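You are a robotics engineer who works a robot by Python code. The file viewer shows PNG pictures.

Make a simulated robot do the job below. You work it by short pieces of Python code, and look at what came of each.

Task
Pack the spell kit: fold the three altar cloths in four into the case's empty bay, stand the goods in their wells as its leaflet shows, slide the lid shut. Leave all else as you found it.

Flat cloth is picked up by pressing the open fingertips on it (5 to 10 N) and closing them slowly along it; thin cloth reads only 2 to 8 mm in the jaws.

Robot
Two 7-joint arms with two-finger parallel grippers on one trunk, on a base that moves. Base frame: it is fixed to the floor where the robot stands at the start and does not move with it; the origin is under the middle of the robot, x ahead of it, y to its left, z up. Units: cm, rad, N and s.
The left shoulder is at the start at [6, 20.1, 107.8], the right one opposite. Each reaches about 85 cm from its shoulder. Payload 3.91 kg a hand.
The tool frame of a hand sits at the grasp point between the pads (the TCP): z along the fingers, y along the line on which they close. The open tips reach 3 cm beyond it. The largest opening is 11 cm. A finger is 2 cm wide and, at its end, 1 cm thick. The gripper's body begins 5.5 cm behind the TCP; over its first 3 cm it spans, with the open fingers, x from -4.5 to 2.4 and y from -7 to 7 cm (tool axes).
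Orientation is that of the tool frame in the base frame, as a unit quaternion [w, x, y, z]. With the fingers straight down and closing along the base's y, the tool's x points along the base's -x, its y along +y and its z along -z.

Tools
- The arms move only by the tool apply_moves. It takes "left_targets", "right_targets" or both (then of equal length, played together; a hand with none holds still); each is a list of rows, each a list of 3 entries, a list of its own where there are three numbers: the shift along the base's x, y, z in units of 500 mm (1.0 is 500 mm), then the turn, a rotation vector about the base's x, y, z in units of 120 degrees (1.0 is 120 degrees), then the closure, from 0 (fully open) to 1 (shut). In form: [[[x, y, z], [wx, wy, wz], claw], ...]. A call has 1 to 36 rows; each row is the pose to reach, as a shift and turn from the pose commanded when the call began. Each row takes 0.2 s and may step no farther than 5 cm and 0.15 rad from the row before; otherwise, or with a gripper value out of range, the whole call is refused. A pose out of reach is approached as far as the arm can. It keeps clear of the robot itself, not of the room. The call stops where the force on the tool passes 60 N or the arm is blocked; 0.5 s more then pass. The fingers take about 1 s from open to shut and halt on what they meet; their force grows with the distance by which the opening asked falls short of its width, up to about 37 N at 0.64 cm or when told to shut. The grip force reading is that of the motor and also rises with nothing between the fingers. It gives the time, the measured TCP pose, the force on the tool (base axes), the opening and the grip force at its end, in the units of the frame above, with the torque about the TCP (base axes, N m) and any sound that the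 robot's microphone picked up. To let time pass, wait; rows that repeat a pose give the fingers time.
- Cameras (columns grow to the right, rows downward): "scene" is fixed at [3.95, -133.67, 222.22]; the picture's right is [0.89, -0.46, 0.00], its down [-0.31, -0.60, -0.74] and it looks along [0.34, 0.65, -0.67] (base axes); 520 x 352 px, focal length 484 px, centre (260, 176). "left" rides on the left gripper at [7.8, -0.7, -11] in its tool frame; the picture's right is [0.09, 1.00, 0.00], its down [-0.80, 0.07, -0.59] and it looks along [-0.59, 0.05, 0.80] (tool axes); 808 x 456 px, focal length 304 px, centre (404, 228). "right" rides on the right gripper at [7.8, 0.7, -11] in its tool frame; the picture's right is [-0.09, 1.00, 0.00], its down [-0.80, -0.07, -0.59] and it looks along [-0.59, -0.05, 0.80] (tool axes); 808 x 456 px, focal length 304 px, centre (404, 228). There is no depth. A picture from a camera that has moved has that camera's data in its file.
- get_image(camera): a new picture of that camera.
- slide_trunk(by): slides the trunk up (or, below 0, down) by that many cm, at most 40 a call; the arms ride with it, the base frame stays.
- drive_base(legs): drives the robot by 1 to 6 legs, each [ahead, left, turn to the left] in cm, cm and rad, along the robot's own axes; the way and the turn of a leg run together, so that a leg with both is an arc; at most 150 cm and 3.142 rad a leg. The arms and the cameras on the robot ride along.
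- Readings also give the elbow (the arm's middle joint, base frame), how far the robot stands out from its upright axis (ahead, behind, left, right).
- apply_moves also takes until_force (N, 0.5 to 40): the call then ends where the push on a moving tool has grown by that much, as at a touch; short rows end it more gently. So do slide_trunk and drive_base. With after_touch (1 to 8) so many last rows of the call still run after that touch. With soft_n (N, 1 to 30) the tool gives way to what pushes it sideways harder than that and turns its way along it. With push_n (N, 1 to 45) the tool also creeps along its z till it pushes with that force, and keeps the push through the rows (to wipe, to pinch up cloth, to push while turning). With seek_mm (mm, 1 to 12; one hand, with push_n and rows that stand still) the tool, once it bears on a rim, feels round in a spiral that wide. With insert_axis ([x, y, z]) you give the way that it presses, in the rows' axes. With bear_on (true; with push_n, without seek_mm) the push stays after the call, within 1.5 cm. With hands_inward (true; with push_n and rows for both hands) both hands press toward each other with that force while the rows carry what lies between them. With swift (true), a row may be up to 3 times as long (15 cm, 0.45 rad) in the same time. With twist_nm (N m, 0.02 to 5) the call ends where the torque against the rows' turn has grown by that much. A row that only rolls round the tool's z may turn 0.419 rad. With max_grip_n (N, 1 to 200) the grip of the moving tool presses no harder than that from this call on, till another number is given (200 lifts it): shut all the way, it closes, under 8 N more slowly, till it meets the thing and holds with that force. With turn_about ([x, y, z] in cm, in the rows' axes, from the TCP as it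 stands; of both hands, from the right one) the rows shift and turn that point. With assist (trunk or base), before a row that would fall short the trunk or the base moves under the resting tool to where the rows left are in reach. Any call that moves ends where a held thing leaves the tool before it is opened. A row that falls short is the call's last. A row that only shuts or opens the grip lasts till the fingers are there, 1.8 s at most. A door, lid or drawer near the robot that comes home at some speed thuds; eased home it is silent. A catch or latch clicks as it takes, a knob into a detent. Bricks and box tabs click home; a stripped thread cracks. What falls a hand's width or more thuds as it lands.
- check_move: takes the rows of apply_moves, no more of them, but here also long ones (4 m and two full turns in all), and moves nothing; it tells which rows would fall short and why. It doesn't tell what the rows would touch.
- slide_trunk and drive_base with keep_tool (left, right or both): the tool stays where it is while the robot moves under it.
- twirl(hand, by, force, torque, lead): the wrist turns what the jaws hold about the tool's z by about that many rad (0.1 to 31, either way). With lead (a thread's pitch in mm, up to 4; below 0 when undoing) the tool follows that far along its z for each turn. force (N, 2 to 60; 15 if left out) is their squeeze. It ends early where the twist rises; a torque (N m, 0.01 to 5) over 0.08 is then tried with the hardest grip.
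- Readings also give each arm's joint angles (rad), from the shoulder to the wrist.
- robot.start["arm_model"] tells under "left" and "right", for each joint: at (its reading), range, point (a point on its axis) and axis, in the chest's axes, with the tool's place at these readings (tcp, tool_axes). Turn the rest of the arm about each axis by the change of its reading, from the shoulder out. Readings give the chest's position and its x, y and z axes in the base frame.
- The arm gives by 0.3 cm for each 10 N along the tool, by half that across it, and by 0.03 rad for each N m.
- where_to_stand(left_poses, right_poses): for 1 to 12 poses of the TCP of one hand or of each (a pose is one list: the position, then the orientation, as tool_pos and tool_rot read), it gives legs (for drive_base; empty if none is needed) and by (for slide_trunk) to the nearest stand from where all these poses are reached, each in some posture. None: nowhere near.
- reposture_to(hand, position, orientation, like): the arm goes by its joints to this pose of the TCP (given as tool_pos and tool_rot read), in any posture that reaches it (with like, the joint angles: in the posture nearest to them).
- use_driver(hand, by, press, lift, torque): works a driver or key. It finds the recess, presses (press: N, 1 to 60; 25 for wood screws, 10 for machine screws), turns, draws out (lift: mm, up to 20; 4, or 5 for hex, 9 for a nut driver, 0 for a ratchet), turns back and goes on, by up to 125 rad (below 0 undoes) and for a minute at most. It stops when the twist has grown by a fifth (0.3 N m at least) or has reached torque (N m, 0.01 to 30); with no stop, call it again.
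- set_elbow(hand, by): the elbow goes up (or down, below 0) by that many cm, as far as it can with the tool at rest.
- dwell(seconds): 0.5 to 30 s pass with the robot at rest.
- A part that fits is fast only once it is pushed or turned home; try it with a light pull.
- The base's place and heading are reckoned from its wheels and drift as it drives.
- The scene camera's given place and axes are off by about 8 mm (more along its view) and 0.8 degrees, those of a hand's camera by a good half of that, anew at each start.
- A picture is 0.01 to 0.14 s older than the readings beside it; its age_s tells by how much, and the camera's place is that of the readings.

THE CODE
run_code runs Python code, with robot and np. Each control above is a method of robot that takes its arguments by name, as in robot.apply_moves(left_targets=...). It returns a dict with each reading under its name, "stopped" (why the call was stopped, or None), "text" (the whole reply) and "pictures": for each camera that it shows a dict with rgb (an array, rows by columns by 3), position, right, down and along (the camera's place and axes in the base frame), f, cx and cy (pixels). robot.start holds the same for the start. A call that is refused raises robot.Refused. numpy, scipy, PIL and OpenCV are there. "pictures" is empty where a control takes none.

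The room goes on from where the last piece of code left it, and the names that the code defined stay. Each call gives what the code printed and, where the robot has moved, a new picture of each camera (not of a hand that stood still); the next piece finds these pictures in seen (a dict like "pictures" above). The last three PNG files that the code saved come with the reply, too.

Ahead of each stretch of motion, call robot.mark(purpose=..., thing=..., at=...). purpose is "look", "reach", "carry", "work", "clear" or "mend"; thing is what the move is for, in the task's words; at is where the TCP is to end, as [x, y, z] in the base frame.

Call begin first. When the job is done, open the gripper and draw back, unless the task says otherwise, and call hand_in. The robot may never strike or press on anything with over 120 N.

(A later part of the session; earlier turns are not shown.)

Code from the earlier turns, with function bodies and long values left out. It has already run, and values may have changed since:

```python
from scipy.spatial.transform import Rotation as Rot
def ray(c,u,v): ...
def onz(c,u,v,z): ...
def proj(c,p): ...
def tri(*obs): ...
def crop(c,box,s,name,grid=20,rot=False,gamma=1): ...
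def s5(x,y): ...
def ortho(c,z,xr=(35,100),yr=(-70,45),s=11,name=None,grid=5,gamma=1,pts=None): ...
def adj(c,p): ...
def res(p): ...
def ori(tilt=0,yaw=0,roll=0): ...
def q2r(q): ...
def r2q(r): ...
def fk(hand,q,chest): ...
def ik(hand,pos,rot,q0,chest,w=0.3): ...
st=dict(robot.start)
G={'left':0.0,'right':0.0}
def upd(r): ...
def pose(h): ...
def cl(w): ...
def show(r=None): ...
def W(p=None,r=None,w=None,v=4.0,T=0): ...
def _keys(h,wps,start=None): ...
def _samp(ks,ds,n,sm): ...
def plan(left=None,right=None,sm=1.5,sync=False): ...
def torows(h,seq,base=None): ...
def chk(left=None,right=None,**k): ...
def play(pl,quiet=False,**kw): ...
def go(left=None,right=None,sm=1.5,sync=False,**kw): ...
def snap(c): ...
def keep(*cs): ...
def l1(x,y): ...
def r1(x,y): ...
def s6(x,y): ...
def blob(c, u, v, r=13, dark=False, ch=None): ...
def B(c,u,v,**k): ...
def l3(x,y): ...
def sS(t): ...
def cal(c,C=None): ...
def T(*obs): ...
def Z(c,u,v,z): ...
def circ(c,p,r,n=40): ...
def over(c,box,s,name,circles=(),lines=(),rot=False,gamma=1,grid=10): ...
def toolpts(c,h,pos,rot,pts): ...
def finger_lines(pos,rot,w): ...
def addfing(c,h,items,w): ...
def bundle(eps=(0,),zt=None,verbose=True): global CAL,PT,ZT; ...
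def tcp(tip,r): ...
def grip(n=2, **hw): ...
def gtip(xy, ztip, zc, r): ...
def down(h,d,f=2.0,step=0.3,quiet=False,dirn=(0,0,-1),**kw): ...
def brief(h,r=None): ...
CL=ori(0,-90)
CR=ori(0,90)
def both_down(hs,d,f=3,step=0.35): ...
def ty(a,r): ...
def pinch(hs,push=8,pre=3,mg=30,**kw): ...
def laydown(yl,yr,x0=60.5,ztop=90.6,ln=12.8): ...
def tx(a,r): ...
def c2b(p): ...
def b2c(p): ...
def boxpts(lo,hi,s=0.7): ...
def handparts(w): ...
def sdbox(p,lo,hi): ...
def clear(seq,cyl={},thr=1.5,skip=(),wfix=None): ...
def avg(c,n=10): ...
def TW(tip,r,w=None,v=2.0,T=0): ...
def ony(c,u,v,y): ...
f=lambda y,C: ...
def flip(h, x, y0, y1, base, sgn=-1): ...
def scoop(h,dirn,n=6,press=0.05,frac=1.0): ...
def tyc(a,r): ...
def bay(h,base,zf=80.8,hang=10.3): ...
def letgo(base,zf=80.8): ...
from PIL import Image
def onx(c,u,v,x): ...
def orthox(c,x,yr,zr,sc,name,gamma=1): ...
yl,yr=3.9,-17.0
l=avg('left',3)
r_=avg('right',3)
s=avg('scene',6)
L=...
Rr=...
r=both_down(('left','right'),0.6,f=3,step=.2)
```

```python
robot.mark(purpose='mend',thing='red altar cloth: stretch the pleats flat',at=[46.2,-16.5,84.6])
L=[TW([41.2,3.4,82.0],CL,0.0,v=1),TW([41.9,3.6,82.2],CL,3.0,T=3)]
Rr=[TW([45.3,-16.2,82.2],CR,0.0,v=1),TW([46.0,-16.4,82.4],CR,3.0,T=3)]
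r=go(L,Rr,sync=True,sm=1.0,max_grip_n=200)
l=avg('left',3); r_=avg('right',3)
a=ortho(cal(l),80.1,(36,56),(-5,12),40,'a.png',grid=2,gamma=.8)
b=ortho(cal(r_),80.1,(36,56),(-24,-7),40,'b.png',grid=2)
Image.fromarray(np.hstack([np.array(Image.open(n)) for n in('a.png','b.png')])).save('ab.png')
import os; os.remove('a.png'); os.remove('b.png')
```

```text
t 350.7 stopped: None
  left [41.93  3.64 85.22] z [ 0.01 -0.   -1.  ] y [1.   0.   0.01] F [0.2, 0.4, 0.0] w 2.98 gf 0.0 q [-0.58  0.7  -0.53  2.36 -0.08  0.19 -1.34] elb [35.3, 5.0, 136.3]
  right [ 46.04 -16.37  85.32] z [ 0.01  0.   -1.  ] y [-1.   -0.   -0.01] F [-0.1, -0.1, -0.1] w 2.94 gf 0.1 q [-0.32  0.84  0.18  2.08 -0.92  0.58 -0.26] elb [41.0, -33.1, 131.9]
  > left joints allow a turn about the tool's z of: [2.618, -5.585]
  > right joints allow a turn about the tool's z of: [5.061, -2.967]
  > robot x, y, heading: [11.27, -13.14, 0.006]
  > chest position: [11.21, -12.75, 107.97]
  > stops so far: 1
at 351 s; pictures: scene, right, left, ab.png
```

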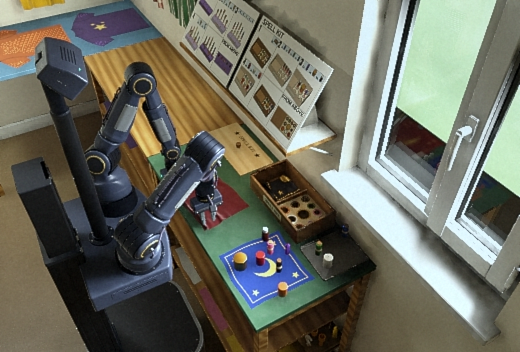

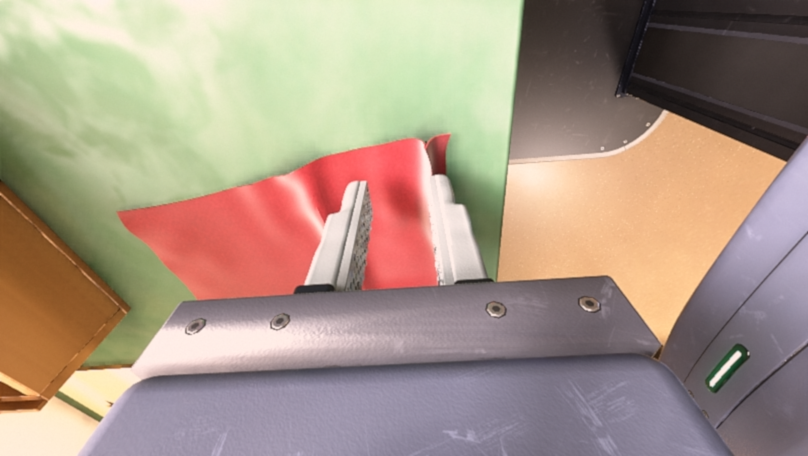

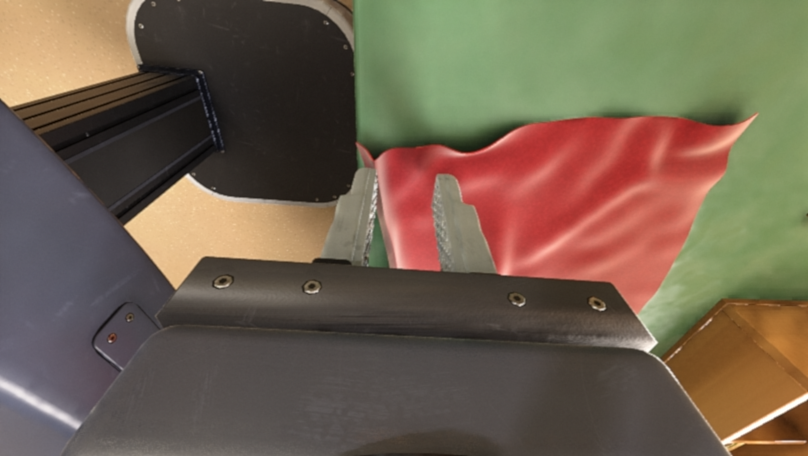

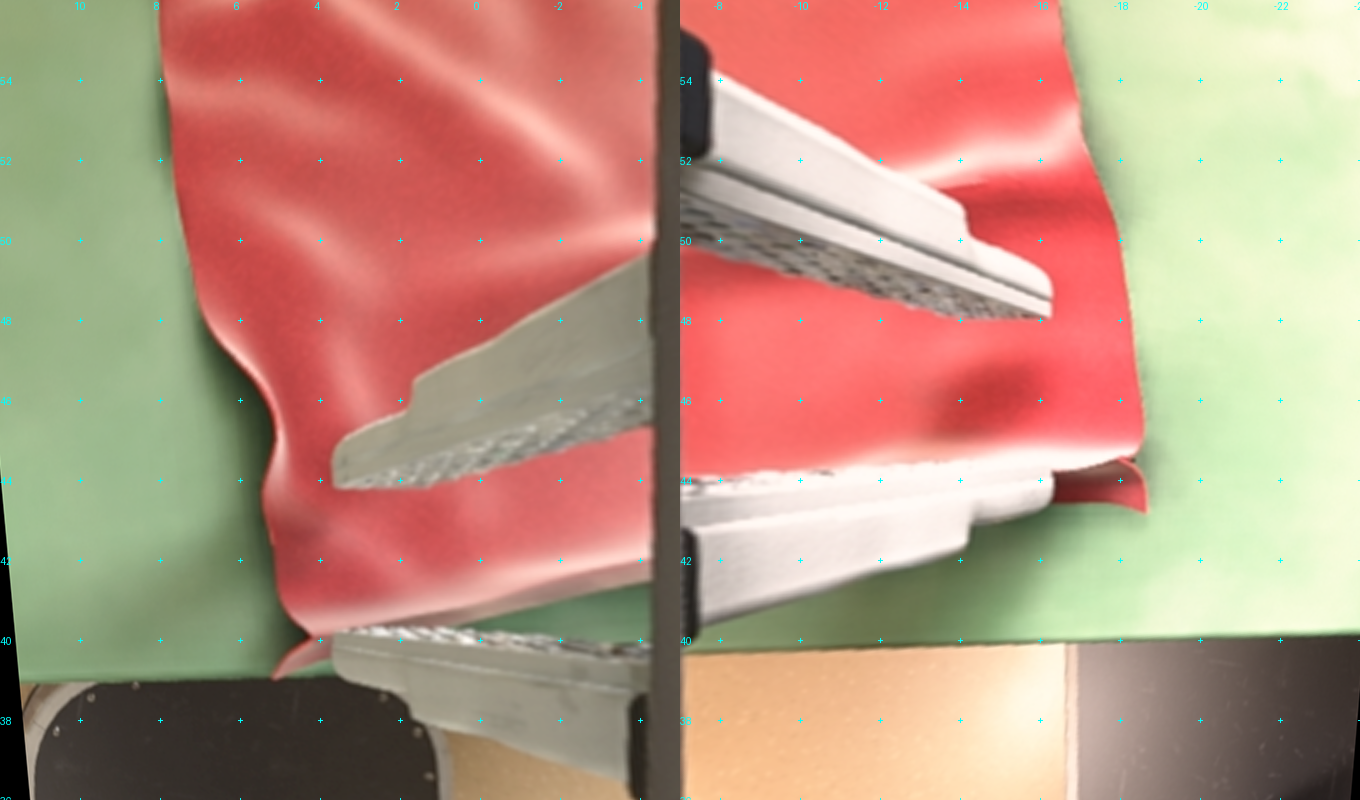

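```python
L=[W([41.6,4.0,84.6],CL,v=1),W([41.7,4.0,83.6],CL,v=.7)]
Rr=[W([45.5,-17.0,84.8],CR,v=1),W([45.6,-17.0,83.6],CR,v=.7)]
r=go(L,Rr,sync=True,sm=1.0,quiet=True)
r=both_down(('left','right'),0.7,f=2.5,step=.2); brief('left');brief('right')
l=snap('left'); r_=snap('right')
crop(l,(320,110,520,260),4,'l.png',grid=20,gamma=.8); crop(r_,(290,110,490,260),4,'r.png',grid=20)
```

```text
left t 353.1 [41.67  3.99 83.14] F [0.4, -0.1, 0.3] w 2.98 gf 0.1 | stopped in row 4 (right hand): the force on the tool changed by as much as was asked; the commanded pose now lies on the row's line, as far along as the tool got
right t 353.1 [ 45.57 -17.01  83.22] F [-0.3, -0.2, 0.7] w 2.98 gf 0.1 | stopped in row 4 (right hand): the force on the tool changed by as much as was asked; the commanded pose now lies on the row's line, as far along as the tool got
at 353 s; pictures: scene, right, left, l.png, r.png
```

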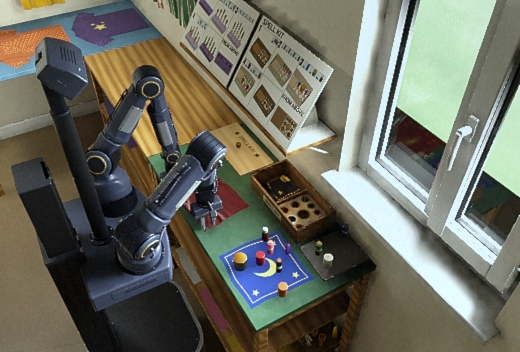

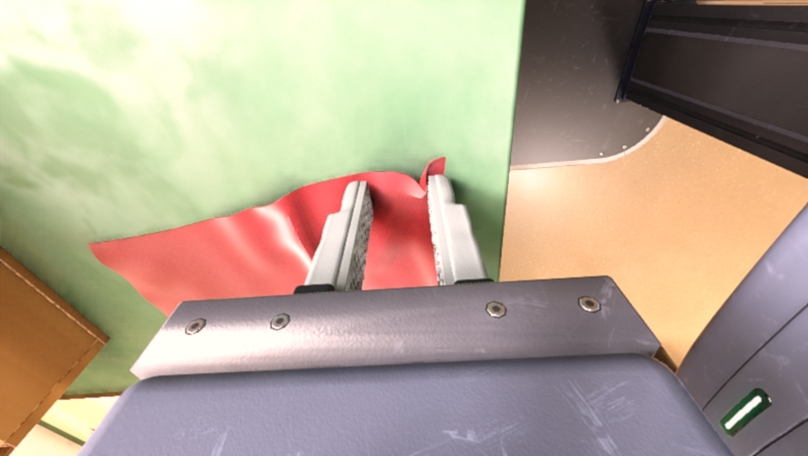

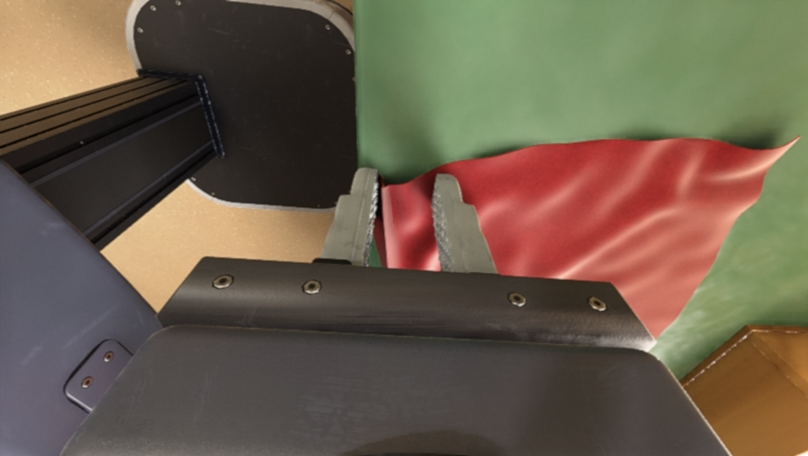

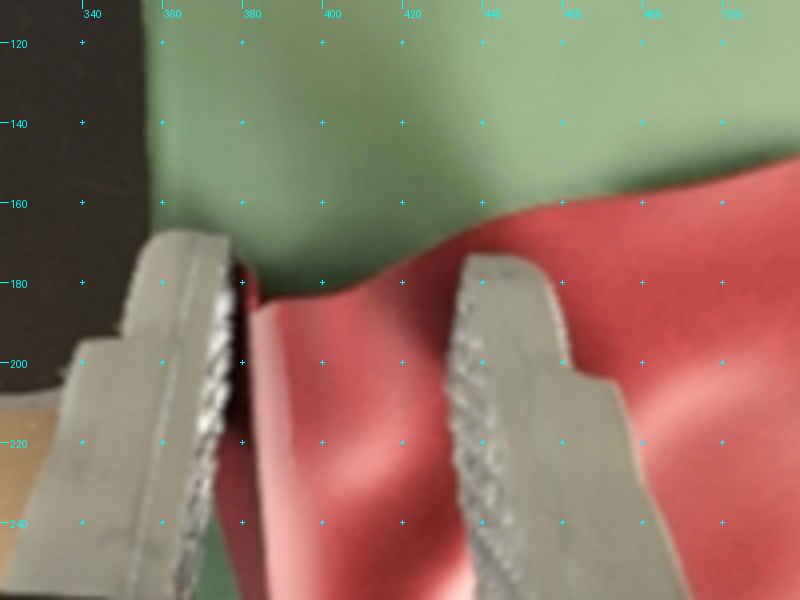

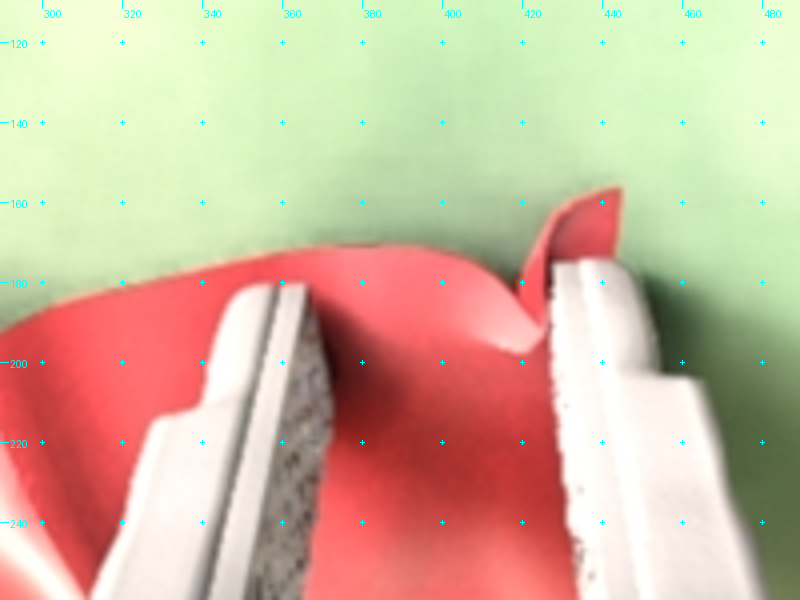

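```python
def spread(hs,dw,dirn,n=6,press=.12):
    pl={}
    for h in hs:
        p,r=pose(h); w=st[h+'_width']; d=np.array(dirn,float)*dw/2; dz=np.array([0,0,-press])
        pl[h]=[(p+dz,r,G[h])]*2+[(p+d*np.clip((i-0.5)/n,0,1)+dz+np.array([0,0.012*(i%2),0]),r,cl(w+dw*min(1,(i+1)/n))) for i in range(n+2)]
    return play(pl,quiet=True)
r=spread(('left','right'),2.4,(1,0,0)); brief('left');brief('right')
l=snap('left'); r_=snap('right')
crop(l,(320,110,520,260),4,'l.png',grid=20,gamma=.8); crop(r_,(290,110,490,260),4,'r.png',grid=20)
```

```text
left t 355.8 [42.84  4.01 83.1 ] F [-4.4, -0.3, 10.7] w 5.36 gf 0.1 | None
right t 355.8 [ 46.78 -16.98  83.16] F [-2.3, -0.9, 3.8] w 5.42 gf 1.1 | None
at 356 s; pictures: scene, right, left, l.png, r.png
```

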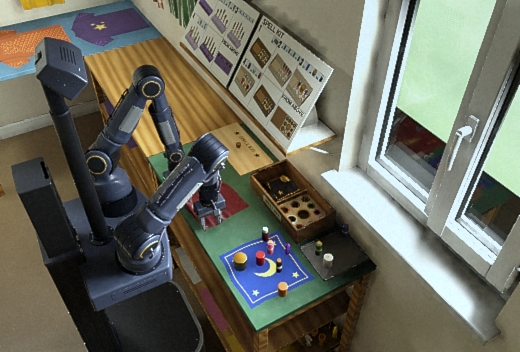

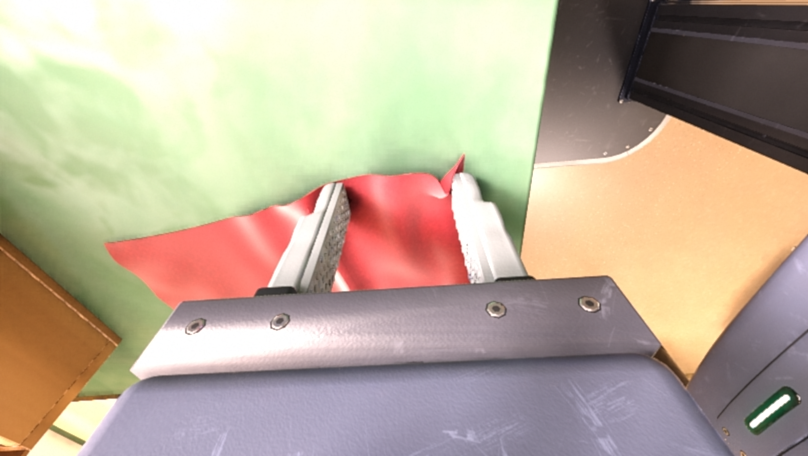

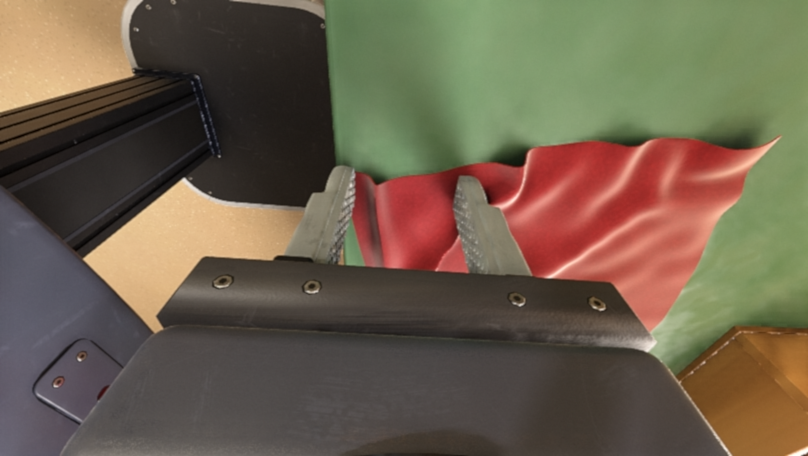

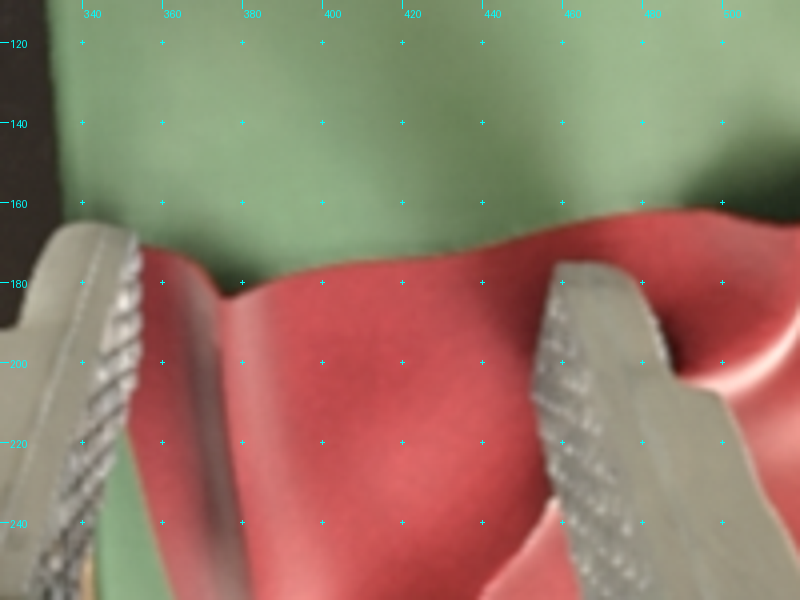

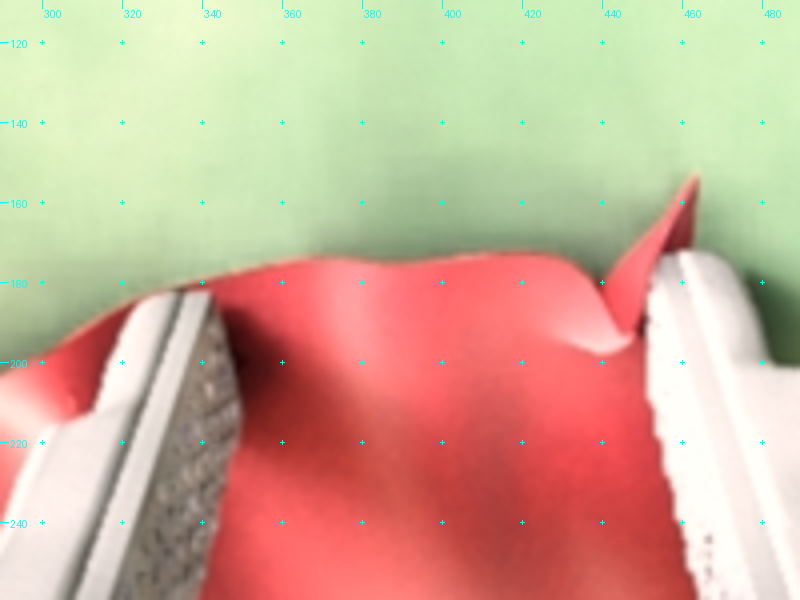

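```python
p,rr=pose('right')
pL,rL=pose('left')
r=go([W(pL+[0,0,.07],rL,T=2)],[W(p+[-.3,0,2.6],CR,4.0,v=1)],sm=1.0)
r_=avg('right',3)
b=ortho(cal(r_),80.1,(38,58),(-24,-7),40,'b.png',grid=2)
crop(r_,(340,110,500,260),5,'r.png',grid=20)
```

```text
t 358.5 stopped: None
  left [42.9   4.01 83.12] z [-0. -0. -1.] y [ 1.  0. -0.] F [-1.5, -0.1, 2.1] w 5.36 gf 0.1 q [-0.5   0.78 -0.48  2.31 -0.09  0.16 -1.35] elb [37.9, 5.1, 134.5]
  right [ 46.51 -17.03  85.72] z [ 0.  0. -1.] y [-1.  0. -0.] F [-0.1, 0.2, -0.2] w 3.97 gf 0.0 q [-0.29  0.83  0.19  2.07 -0.9   0.6  -0.3 ] elb [40.8, -34.0, 132.0]
  > left joints allow a turn about the tool's z of: [2.793, -5.585]
  > right joints allow a turn about the tool's z of: [5.061, -2.967]
  > robot x, y, heading: [11.27, -13.14, 0.006]
  > chest position: [11.2, -12.76, 107.97]
  > stops so far: 1
at 359 s; pictures: scene, right, b.png, r.png
```

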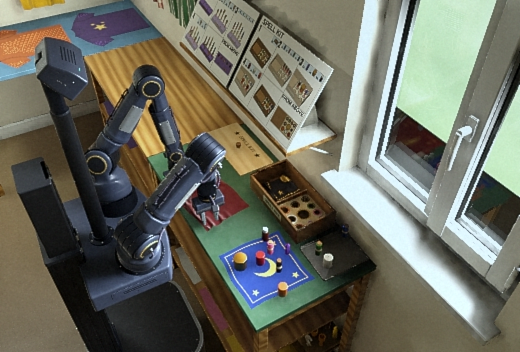

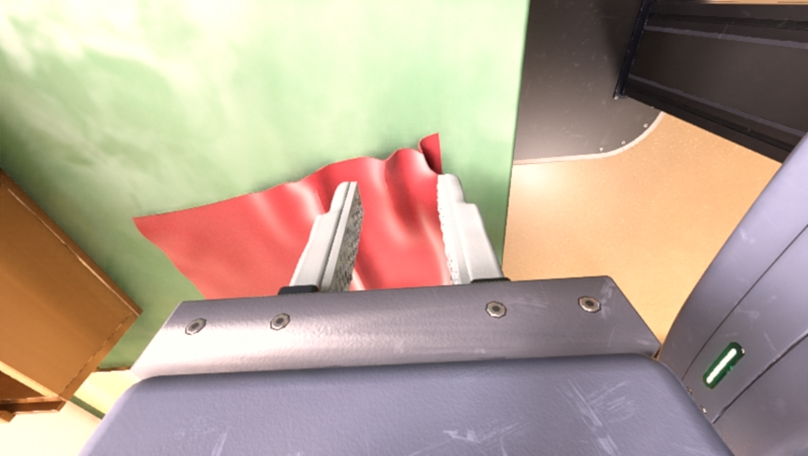

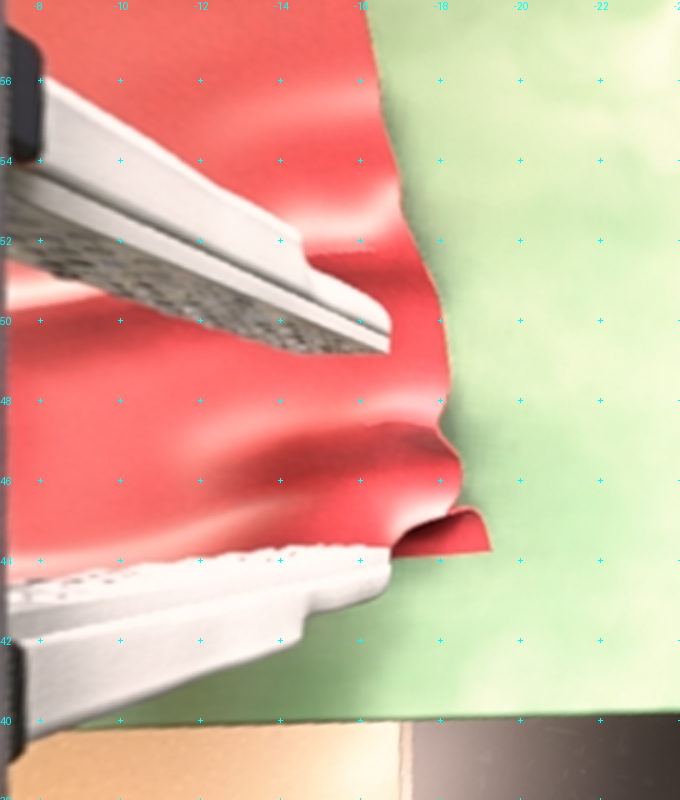

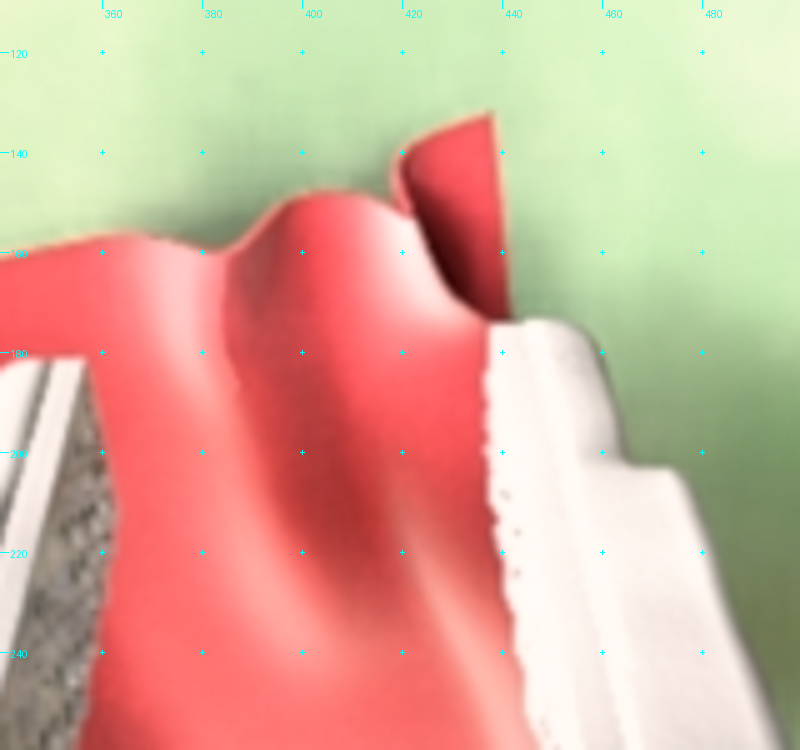

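```python
def yz(a,r): return Rot.from_euler('z',a,degrees=True)*r
a=26; d=np.array([np.cos(np.radians(a)),np.sin(np.radians(a)),0]); c=np.array([44.45,-18.9,0])+2.5*d
robot.mark(purpose='mend',thing='red altar cloth: stretch the corner pleat flat',at=[c[0]+1.3,c[1]+.6,83.1])
r=go(None,[W([c[0],c[1],85.0],yz(a,CR),4.0,v=1),W([c[0],c[1],83.6],yz(a,CR),v=.7)],sm=1.0,quiet=True)
r=down('right',.7,f=2.5,step=.2,quiet=True); brief('right')
r_=snap('right'); crop(r_,(300,110,500,260),4,'r0.png',grid=20)
```

```text
right t 361.6 [ 46.67 -17.73  83.15] F [-0.1, 0.3, 0.5] w 3.97 gf 0.0 | stopped in row 4 (right hand): the force on the tool changed by as much as was asked; the commanded pose now lies on the row's line, as far along as the tool got
at 362 s; pictures: scene, right, r0.png
```

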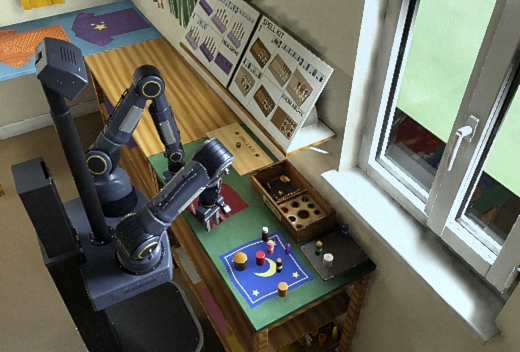

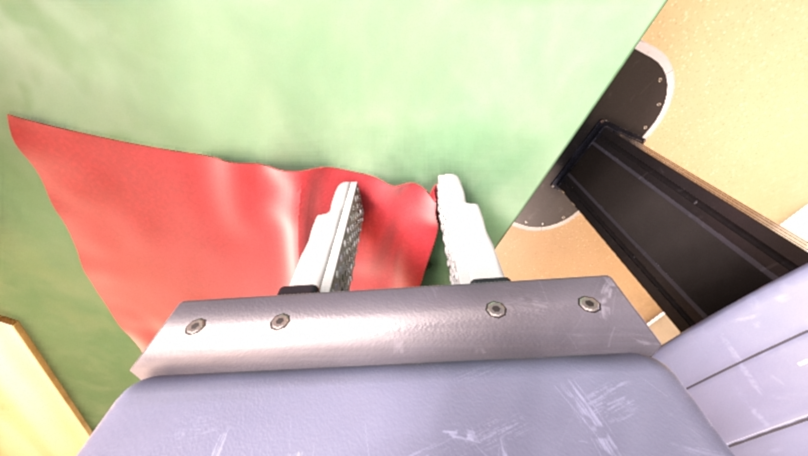

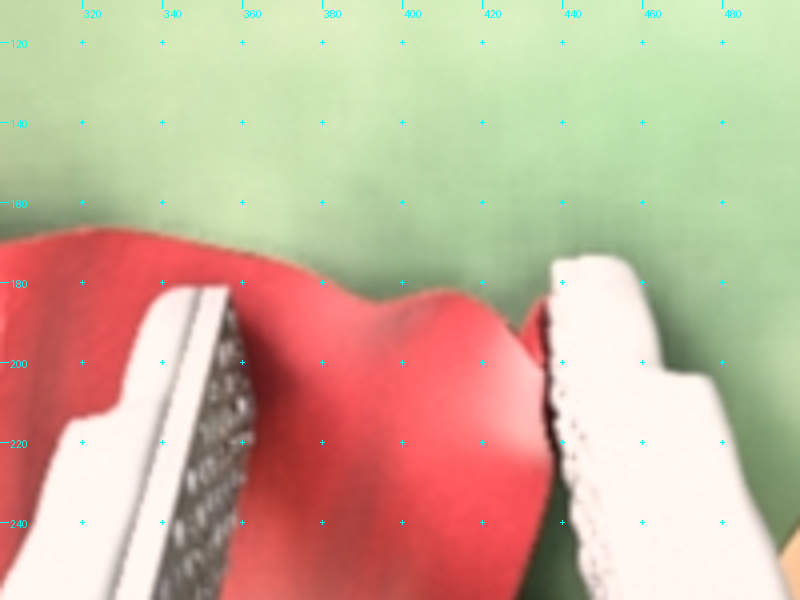

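```python
r=spread(('right',),3.2,d,n=7,press=.1); brief('right')
r_=snap('right'); crop(r_,(290,110,510,260),4,'r0.png',grid=20)
```

```text
right t 364.4 [ 48.06 -17.12  83.13] F [-2.0, -1.4, 4.6] w 7.19 gf 0.0 | None
at 364 s; pictures: scene, right, r0.png
```

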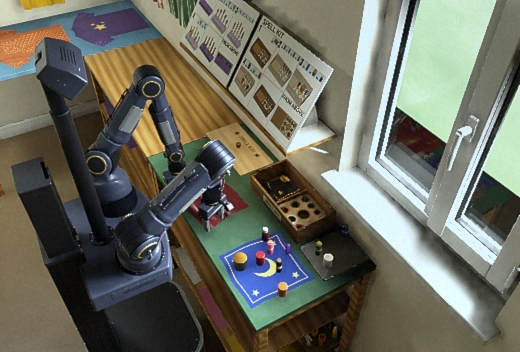

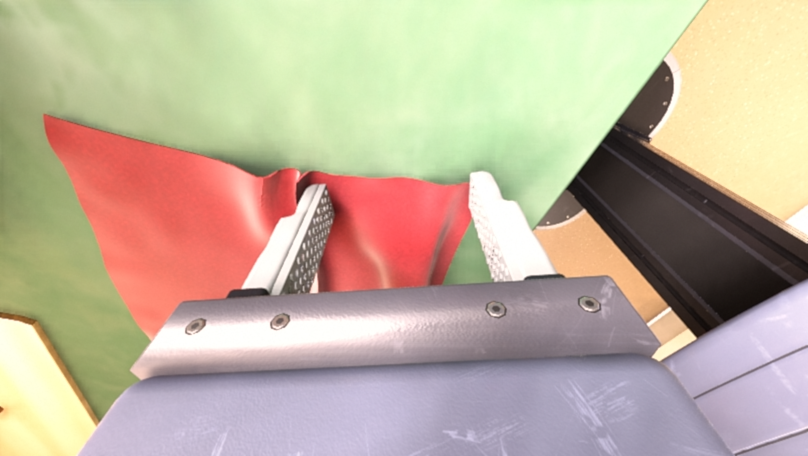

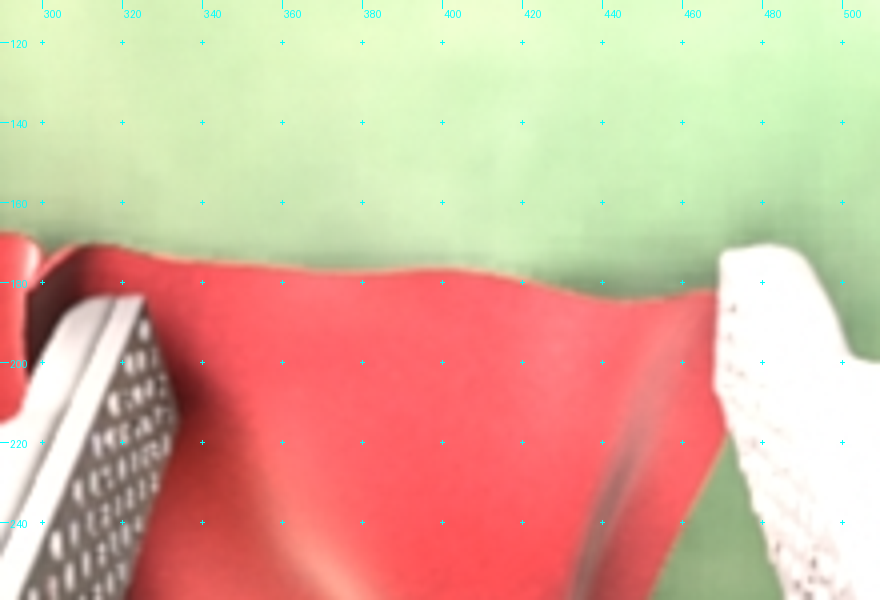

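```python
robot.mark(purpose='reach',thing='red altar cloth: mid-line',at=[53,3,90])
pL,rL=pose('left'); pR,rR=pose('right')
r=go([W(pL+[0,0,3],v=1.5),W([53,2.5,90],yz(8,CL),6)],[W(pR+[0,0,3],v=1.5),W([54.5,-12.5,90],yz(8,CR),4.2)])
l=avg('left',3); r_=avg('right',3)
a=ortho(cal(l),80.1,(35,72),(-24,14),20,'a.png')
b=ortho(cal(r_),80.1,(35,72),(-24,14),20,'b.png')
Image.fromarray(np.hstack([np.array(Image.open(n)) for n in('a.png','b.png')])).save('ab.png'); os.remove('a.png'); os.remove('b.png')
```

```text
t 366.5 stopped: None
  left [53.02  2.51 90.02] z [ 0. -0. -1.] y [ 0.99  0.14 -0.  ] F [0.0, 0.0, -0.4] w 6.08 gf 0.0 q [-0.55  0.69 -0.51  1.96 -0.05  0.6  -1.25] elb [35.4, 5.7, 136.3]
  right [ 54.58 -12.39  89.92] z [ 0. -0. -1.] y [-0.99 -0.14  0.  ] F [0.0, 0.2, -0.1] w 4.19 gf 0.1 q [-0.26  0.9   0.32  1.71 -0.75  0.9  -0.64] elb [42.6, -33.7, 130.1]
  > left joints allow a turn about the tool's z of: [2.443, -5.236]
  > right joints allow a turn about the tool's z of: [4.887, -2.618]
  > robot x, y, heading: [11.27, -13.14, 0.006]
  > chest position: [11.25, -12.74, 107.97]
  > stops so far: 1
at 367 s; pictures: scene, right, left, ab.png
```

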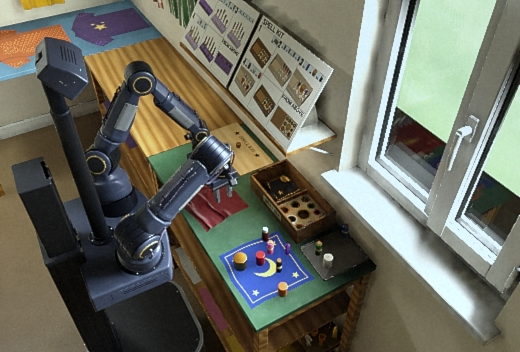

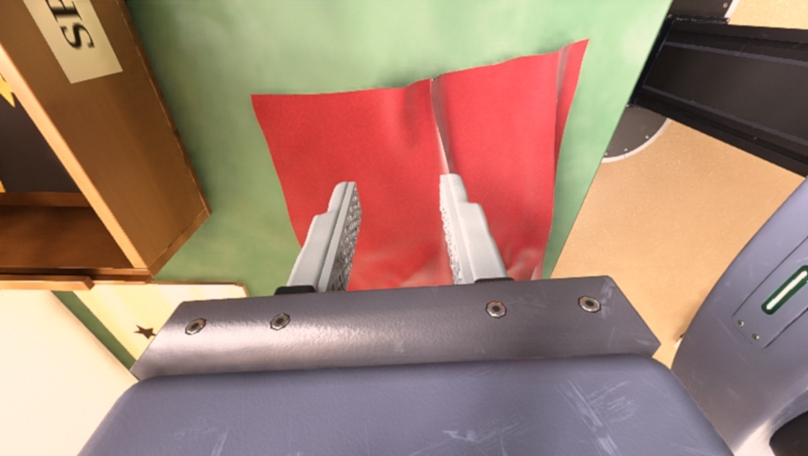

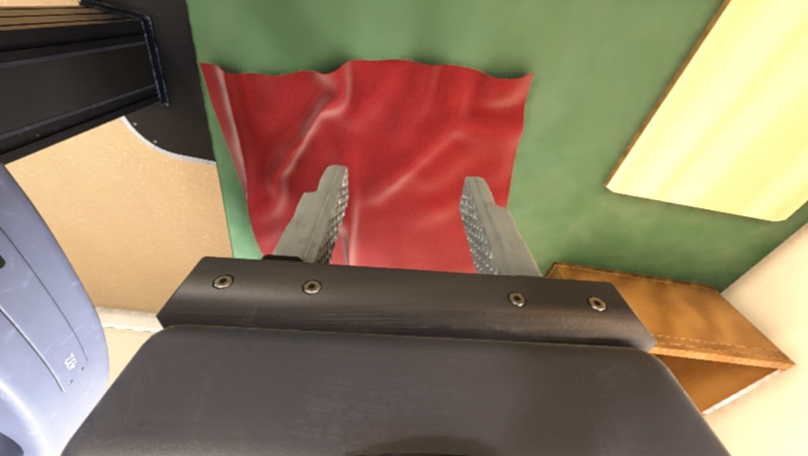

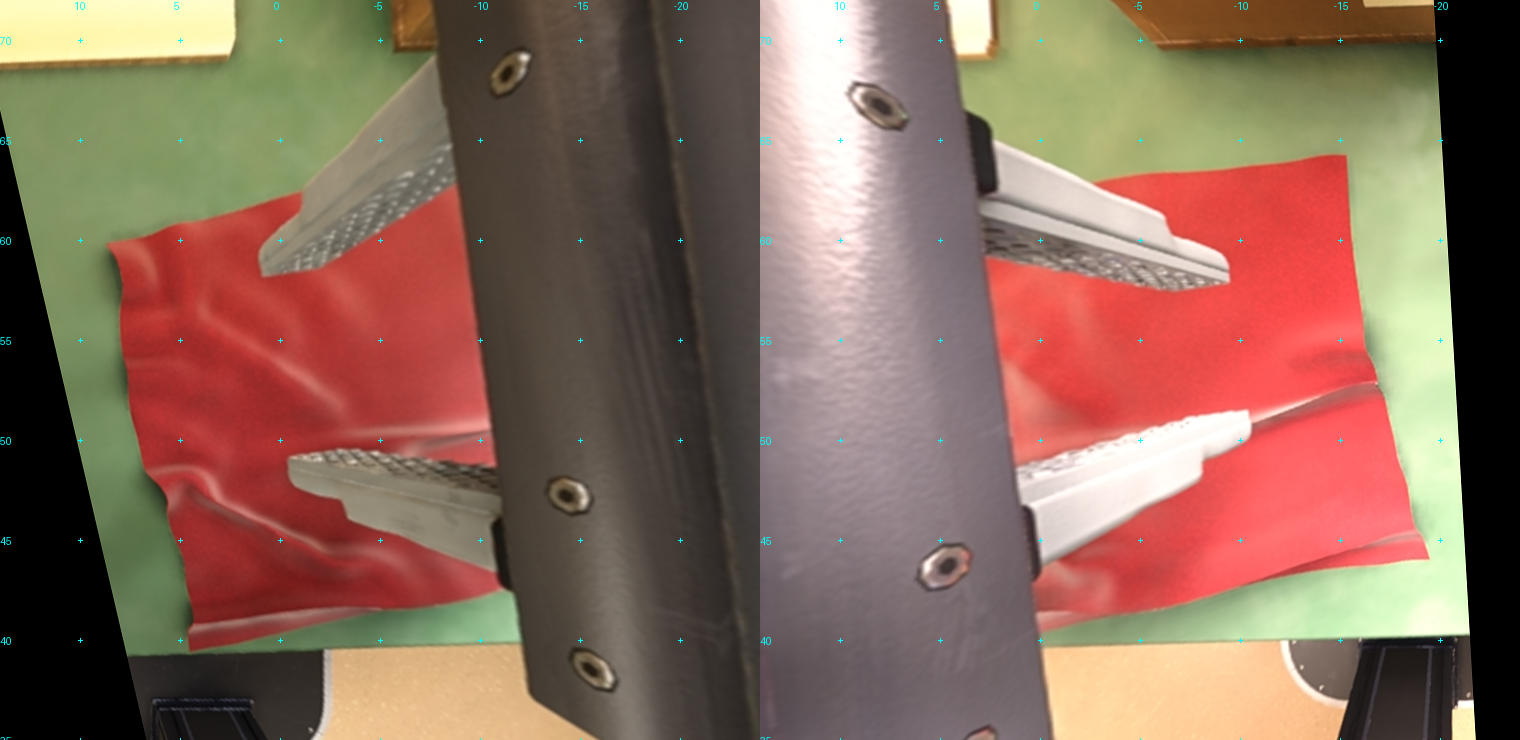

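```python
u=np.array([np.cos(np.radians(11)),np.sin(np.radians(11)),0])
CLy,CRy=yz(10,CL),yz(10,CR)
L1=[W([58,-4,89],CLy,0.0),W([62.3,-13.6,85.5],CLy,v=2.5),W([62.3,-13.6,83.7],CLy,v=1)]
R1=[W([48,-16,87.5],CRy,0.0),W([45.6,-17.2,85.0],CRy,v=2),W([45.6,-17.2,83.7],CRy,v=1)]
chk(left=L1+[W(np.array([62.3,-13.6,83.1])+4.3*u,CLy)],right=R1)
pl=plan(L1+[W(np.array([62.3,-13.6,83.1])+4.3*u,CLy)],R1); print(clear(pl['left'],skip=('table',)))
L2=[W([58.2,6.6,85.5],CLy,0.0),W([58.2,6.6,83.1],CLy,v=1)]
R2=[W([41.3,2.8,85.5],CRy,0.0),W([41.3,2.8,83.1],CRy,v=1)]
chk(left=L1+L2,right=R1+R2,sync=True)
```

```text
11 rows: every row is in reach
{('fing', 'front'): (1.12, 10), ('body', 'front'): (1.35, 10)}
18 rows: every row is in reach
at 367 s; pictures: scene
```

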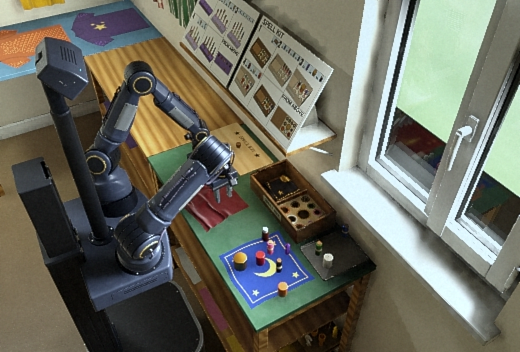

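```python
robot.mark(purpose='mend',thing='red altar cloth: draw the right side taut',at=[66.3,-12.8,83.1])
L1=[W([61.5,-2,89],CLy,0.0),W([62.6,-12.5,86],CLy,v=2.5),W([62.4,-13.6,83.6],CLy,v=1)]
R1=[W([47,-16.5,87],CRy,0.0),W([45.6,-17.2,85.0],CRy,v=2),W([45.6,-17.2,83.6],CRy,v=1)]
r=go(L1,R1,quiet=True,max_grip_n=15); print(r['stopped'])
r=both_down(('left','right'),0.7,f=2.5,step=.2); brief('left');brief('right')
```

```text
None
left t 370.2 [ 62.41 -13.66  83.45] F [0.1, 0.0, 0.0] w 0.0 gf 21.0 | stopped in row 3 (right hand): the force on the tool changed by as much as was asked; the commanded pose now lies on the row's line, as far along as the tool got
right t 370.2 [ 45.66 -17.29  83.65] F [0.0, -0.8, 2.6] w 0.19 gf 15.3 | stopped in row 3 (right hand): the force on the tool changed by as much as was asked; the commanded pose now lies on the row's line, as far along as the tool got
at 370 s; pictures: scene, right, left
```

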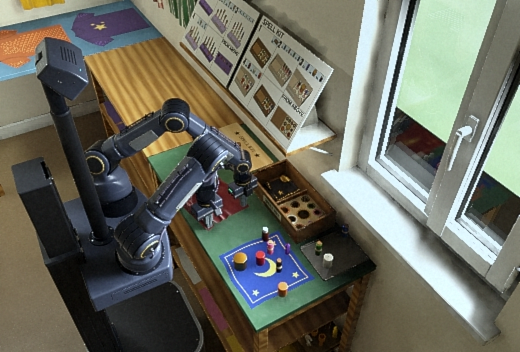

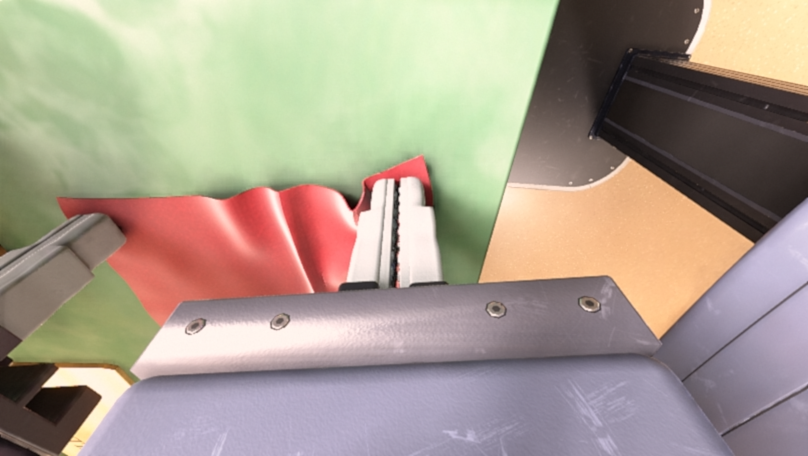

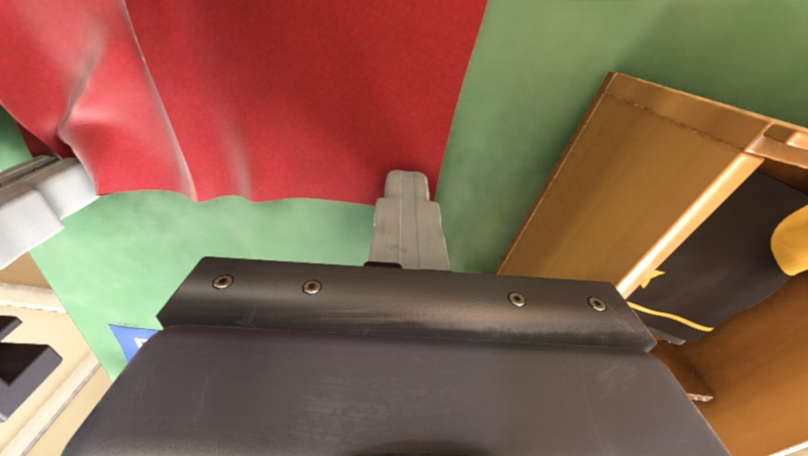

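```python
l=avg('left',3); r_=avg('right',3)
a=ortho(cal(l),80.1,(40,68),(-24,-2),28,'a.png',grid=2)
b=ortho(cal(r_),80.1,(40,68),(-24,-2),28,'b.png',grid=2)
Image.fromarray(np.hstack([np.array(Image.open(n)) for n in('a.png','b.png')])).save('ab.png'); os.remove('a.png'); os.remove('b.png')
crop(r_,(300,130,460,290),5,'r.png',grid=20)
crop(l,(0,60,220,260),4,'l.png',grid=20)
```

```text
at 370 s; pictures: ab.png, r.png, l.png
```

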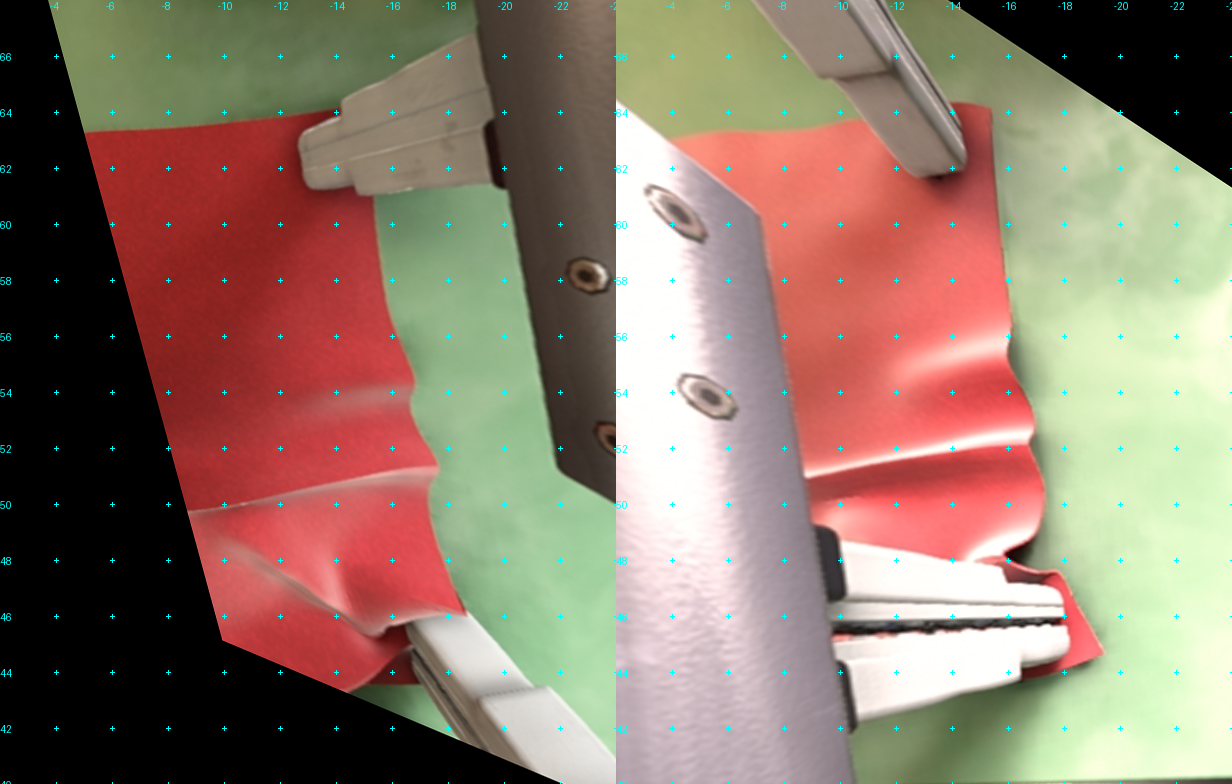

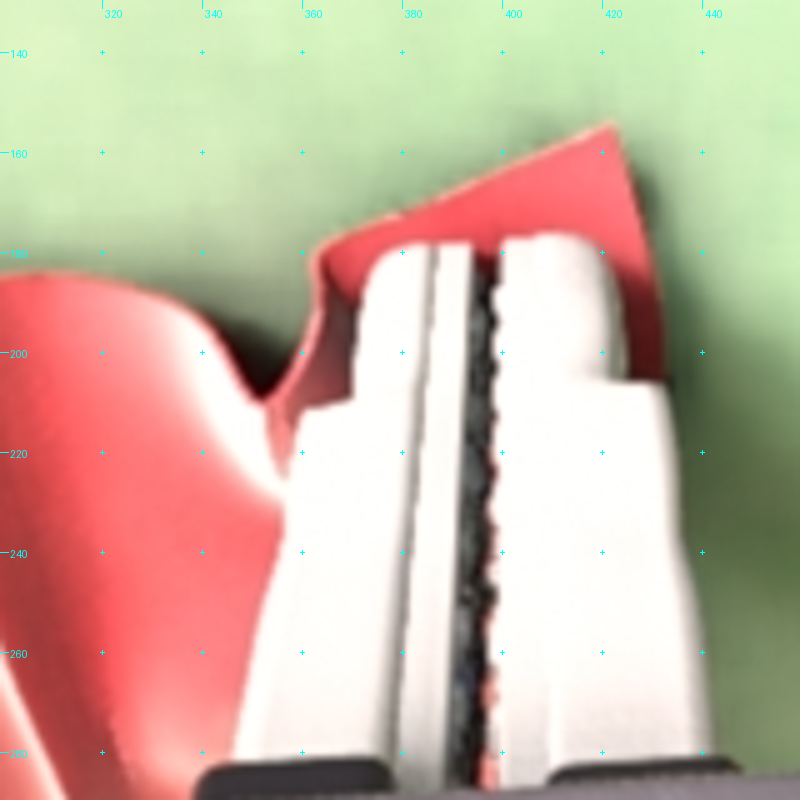

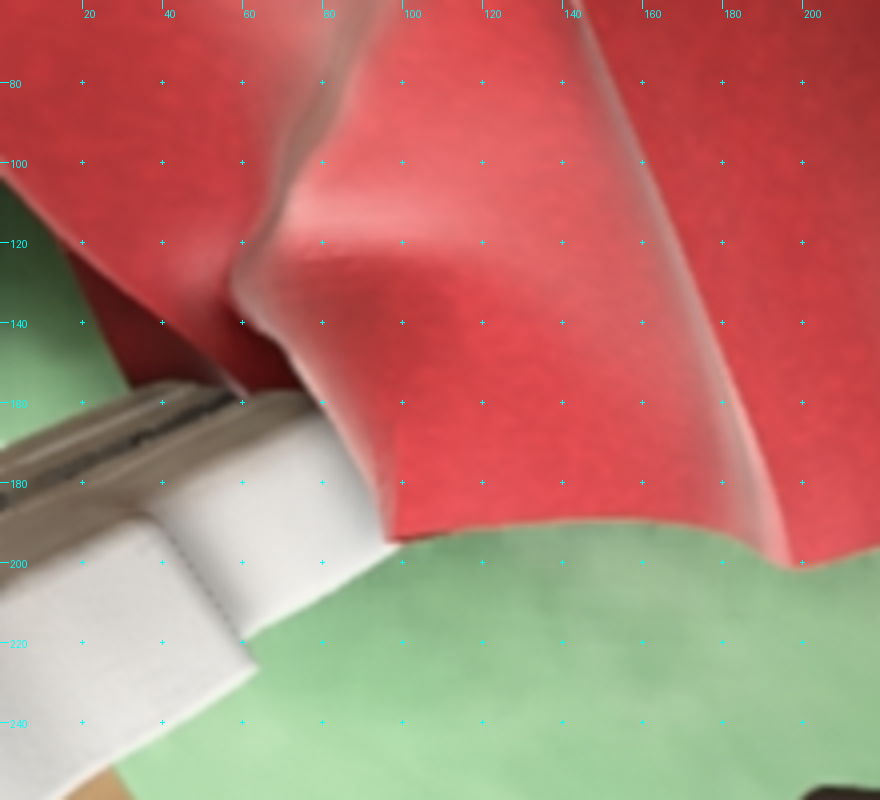

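```python
pR,rR=pose('right'); rt=yz(10,ty(7,CR))
tip=np.array([pR[0],pR[1],0])+1.75*u+[0,-.2,80.9]
r=go(None,[TW(tip,rt,3.6,T=5)],sm=1.0,quiet=True,max_grip_n=200)
r=down('right',1.0,f=2.5,step=.2,quiet=True); brief('right')
r=down('left',0.6,f=2.0,step=.2,quiet=True); brief('left')
r_=snap('right'); crop(r_,(280,130,480,290),4,'r.png',grid=20)
```

```text
right t 373.2 [ 46.95 -17.19  83.33] F [0.6, -0.7, 2.5] w 3.56 gf 0.0 | stopped in row 4 (right hand): the force on the tool changed by as much as was asked; the commanded pose now lies on the row's line, as far along as the tool got
left t 374.4 [ 62.41 -13.64  83.12] F [-0.1, -0.3, 0.3] w 0.0 gf 20.7 | stopped in row 3 (left hand): the force on the tool changed by as much as was asked; the commanded pose now lies on the row's line, as far along as the tool got
at 374 s; pictures: scene, right, left, r.png
```

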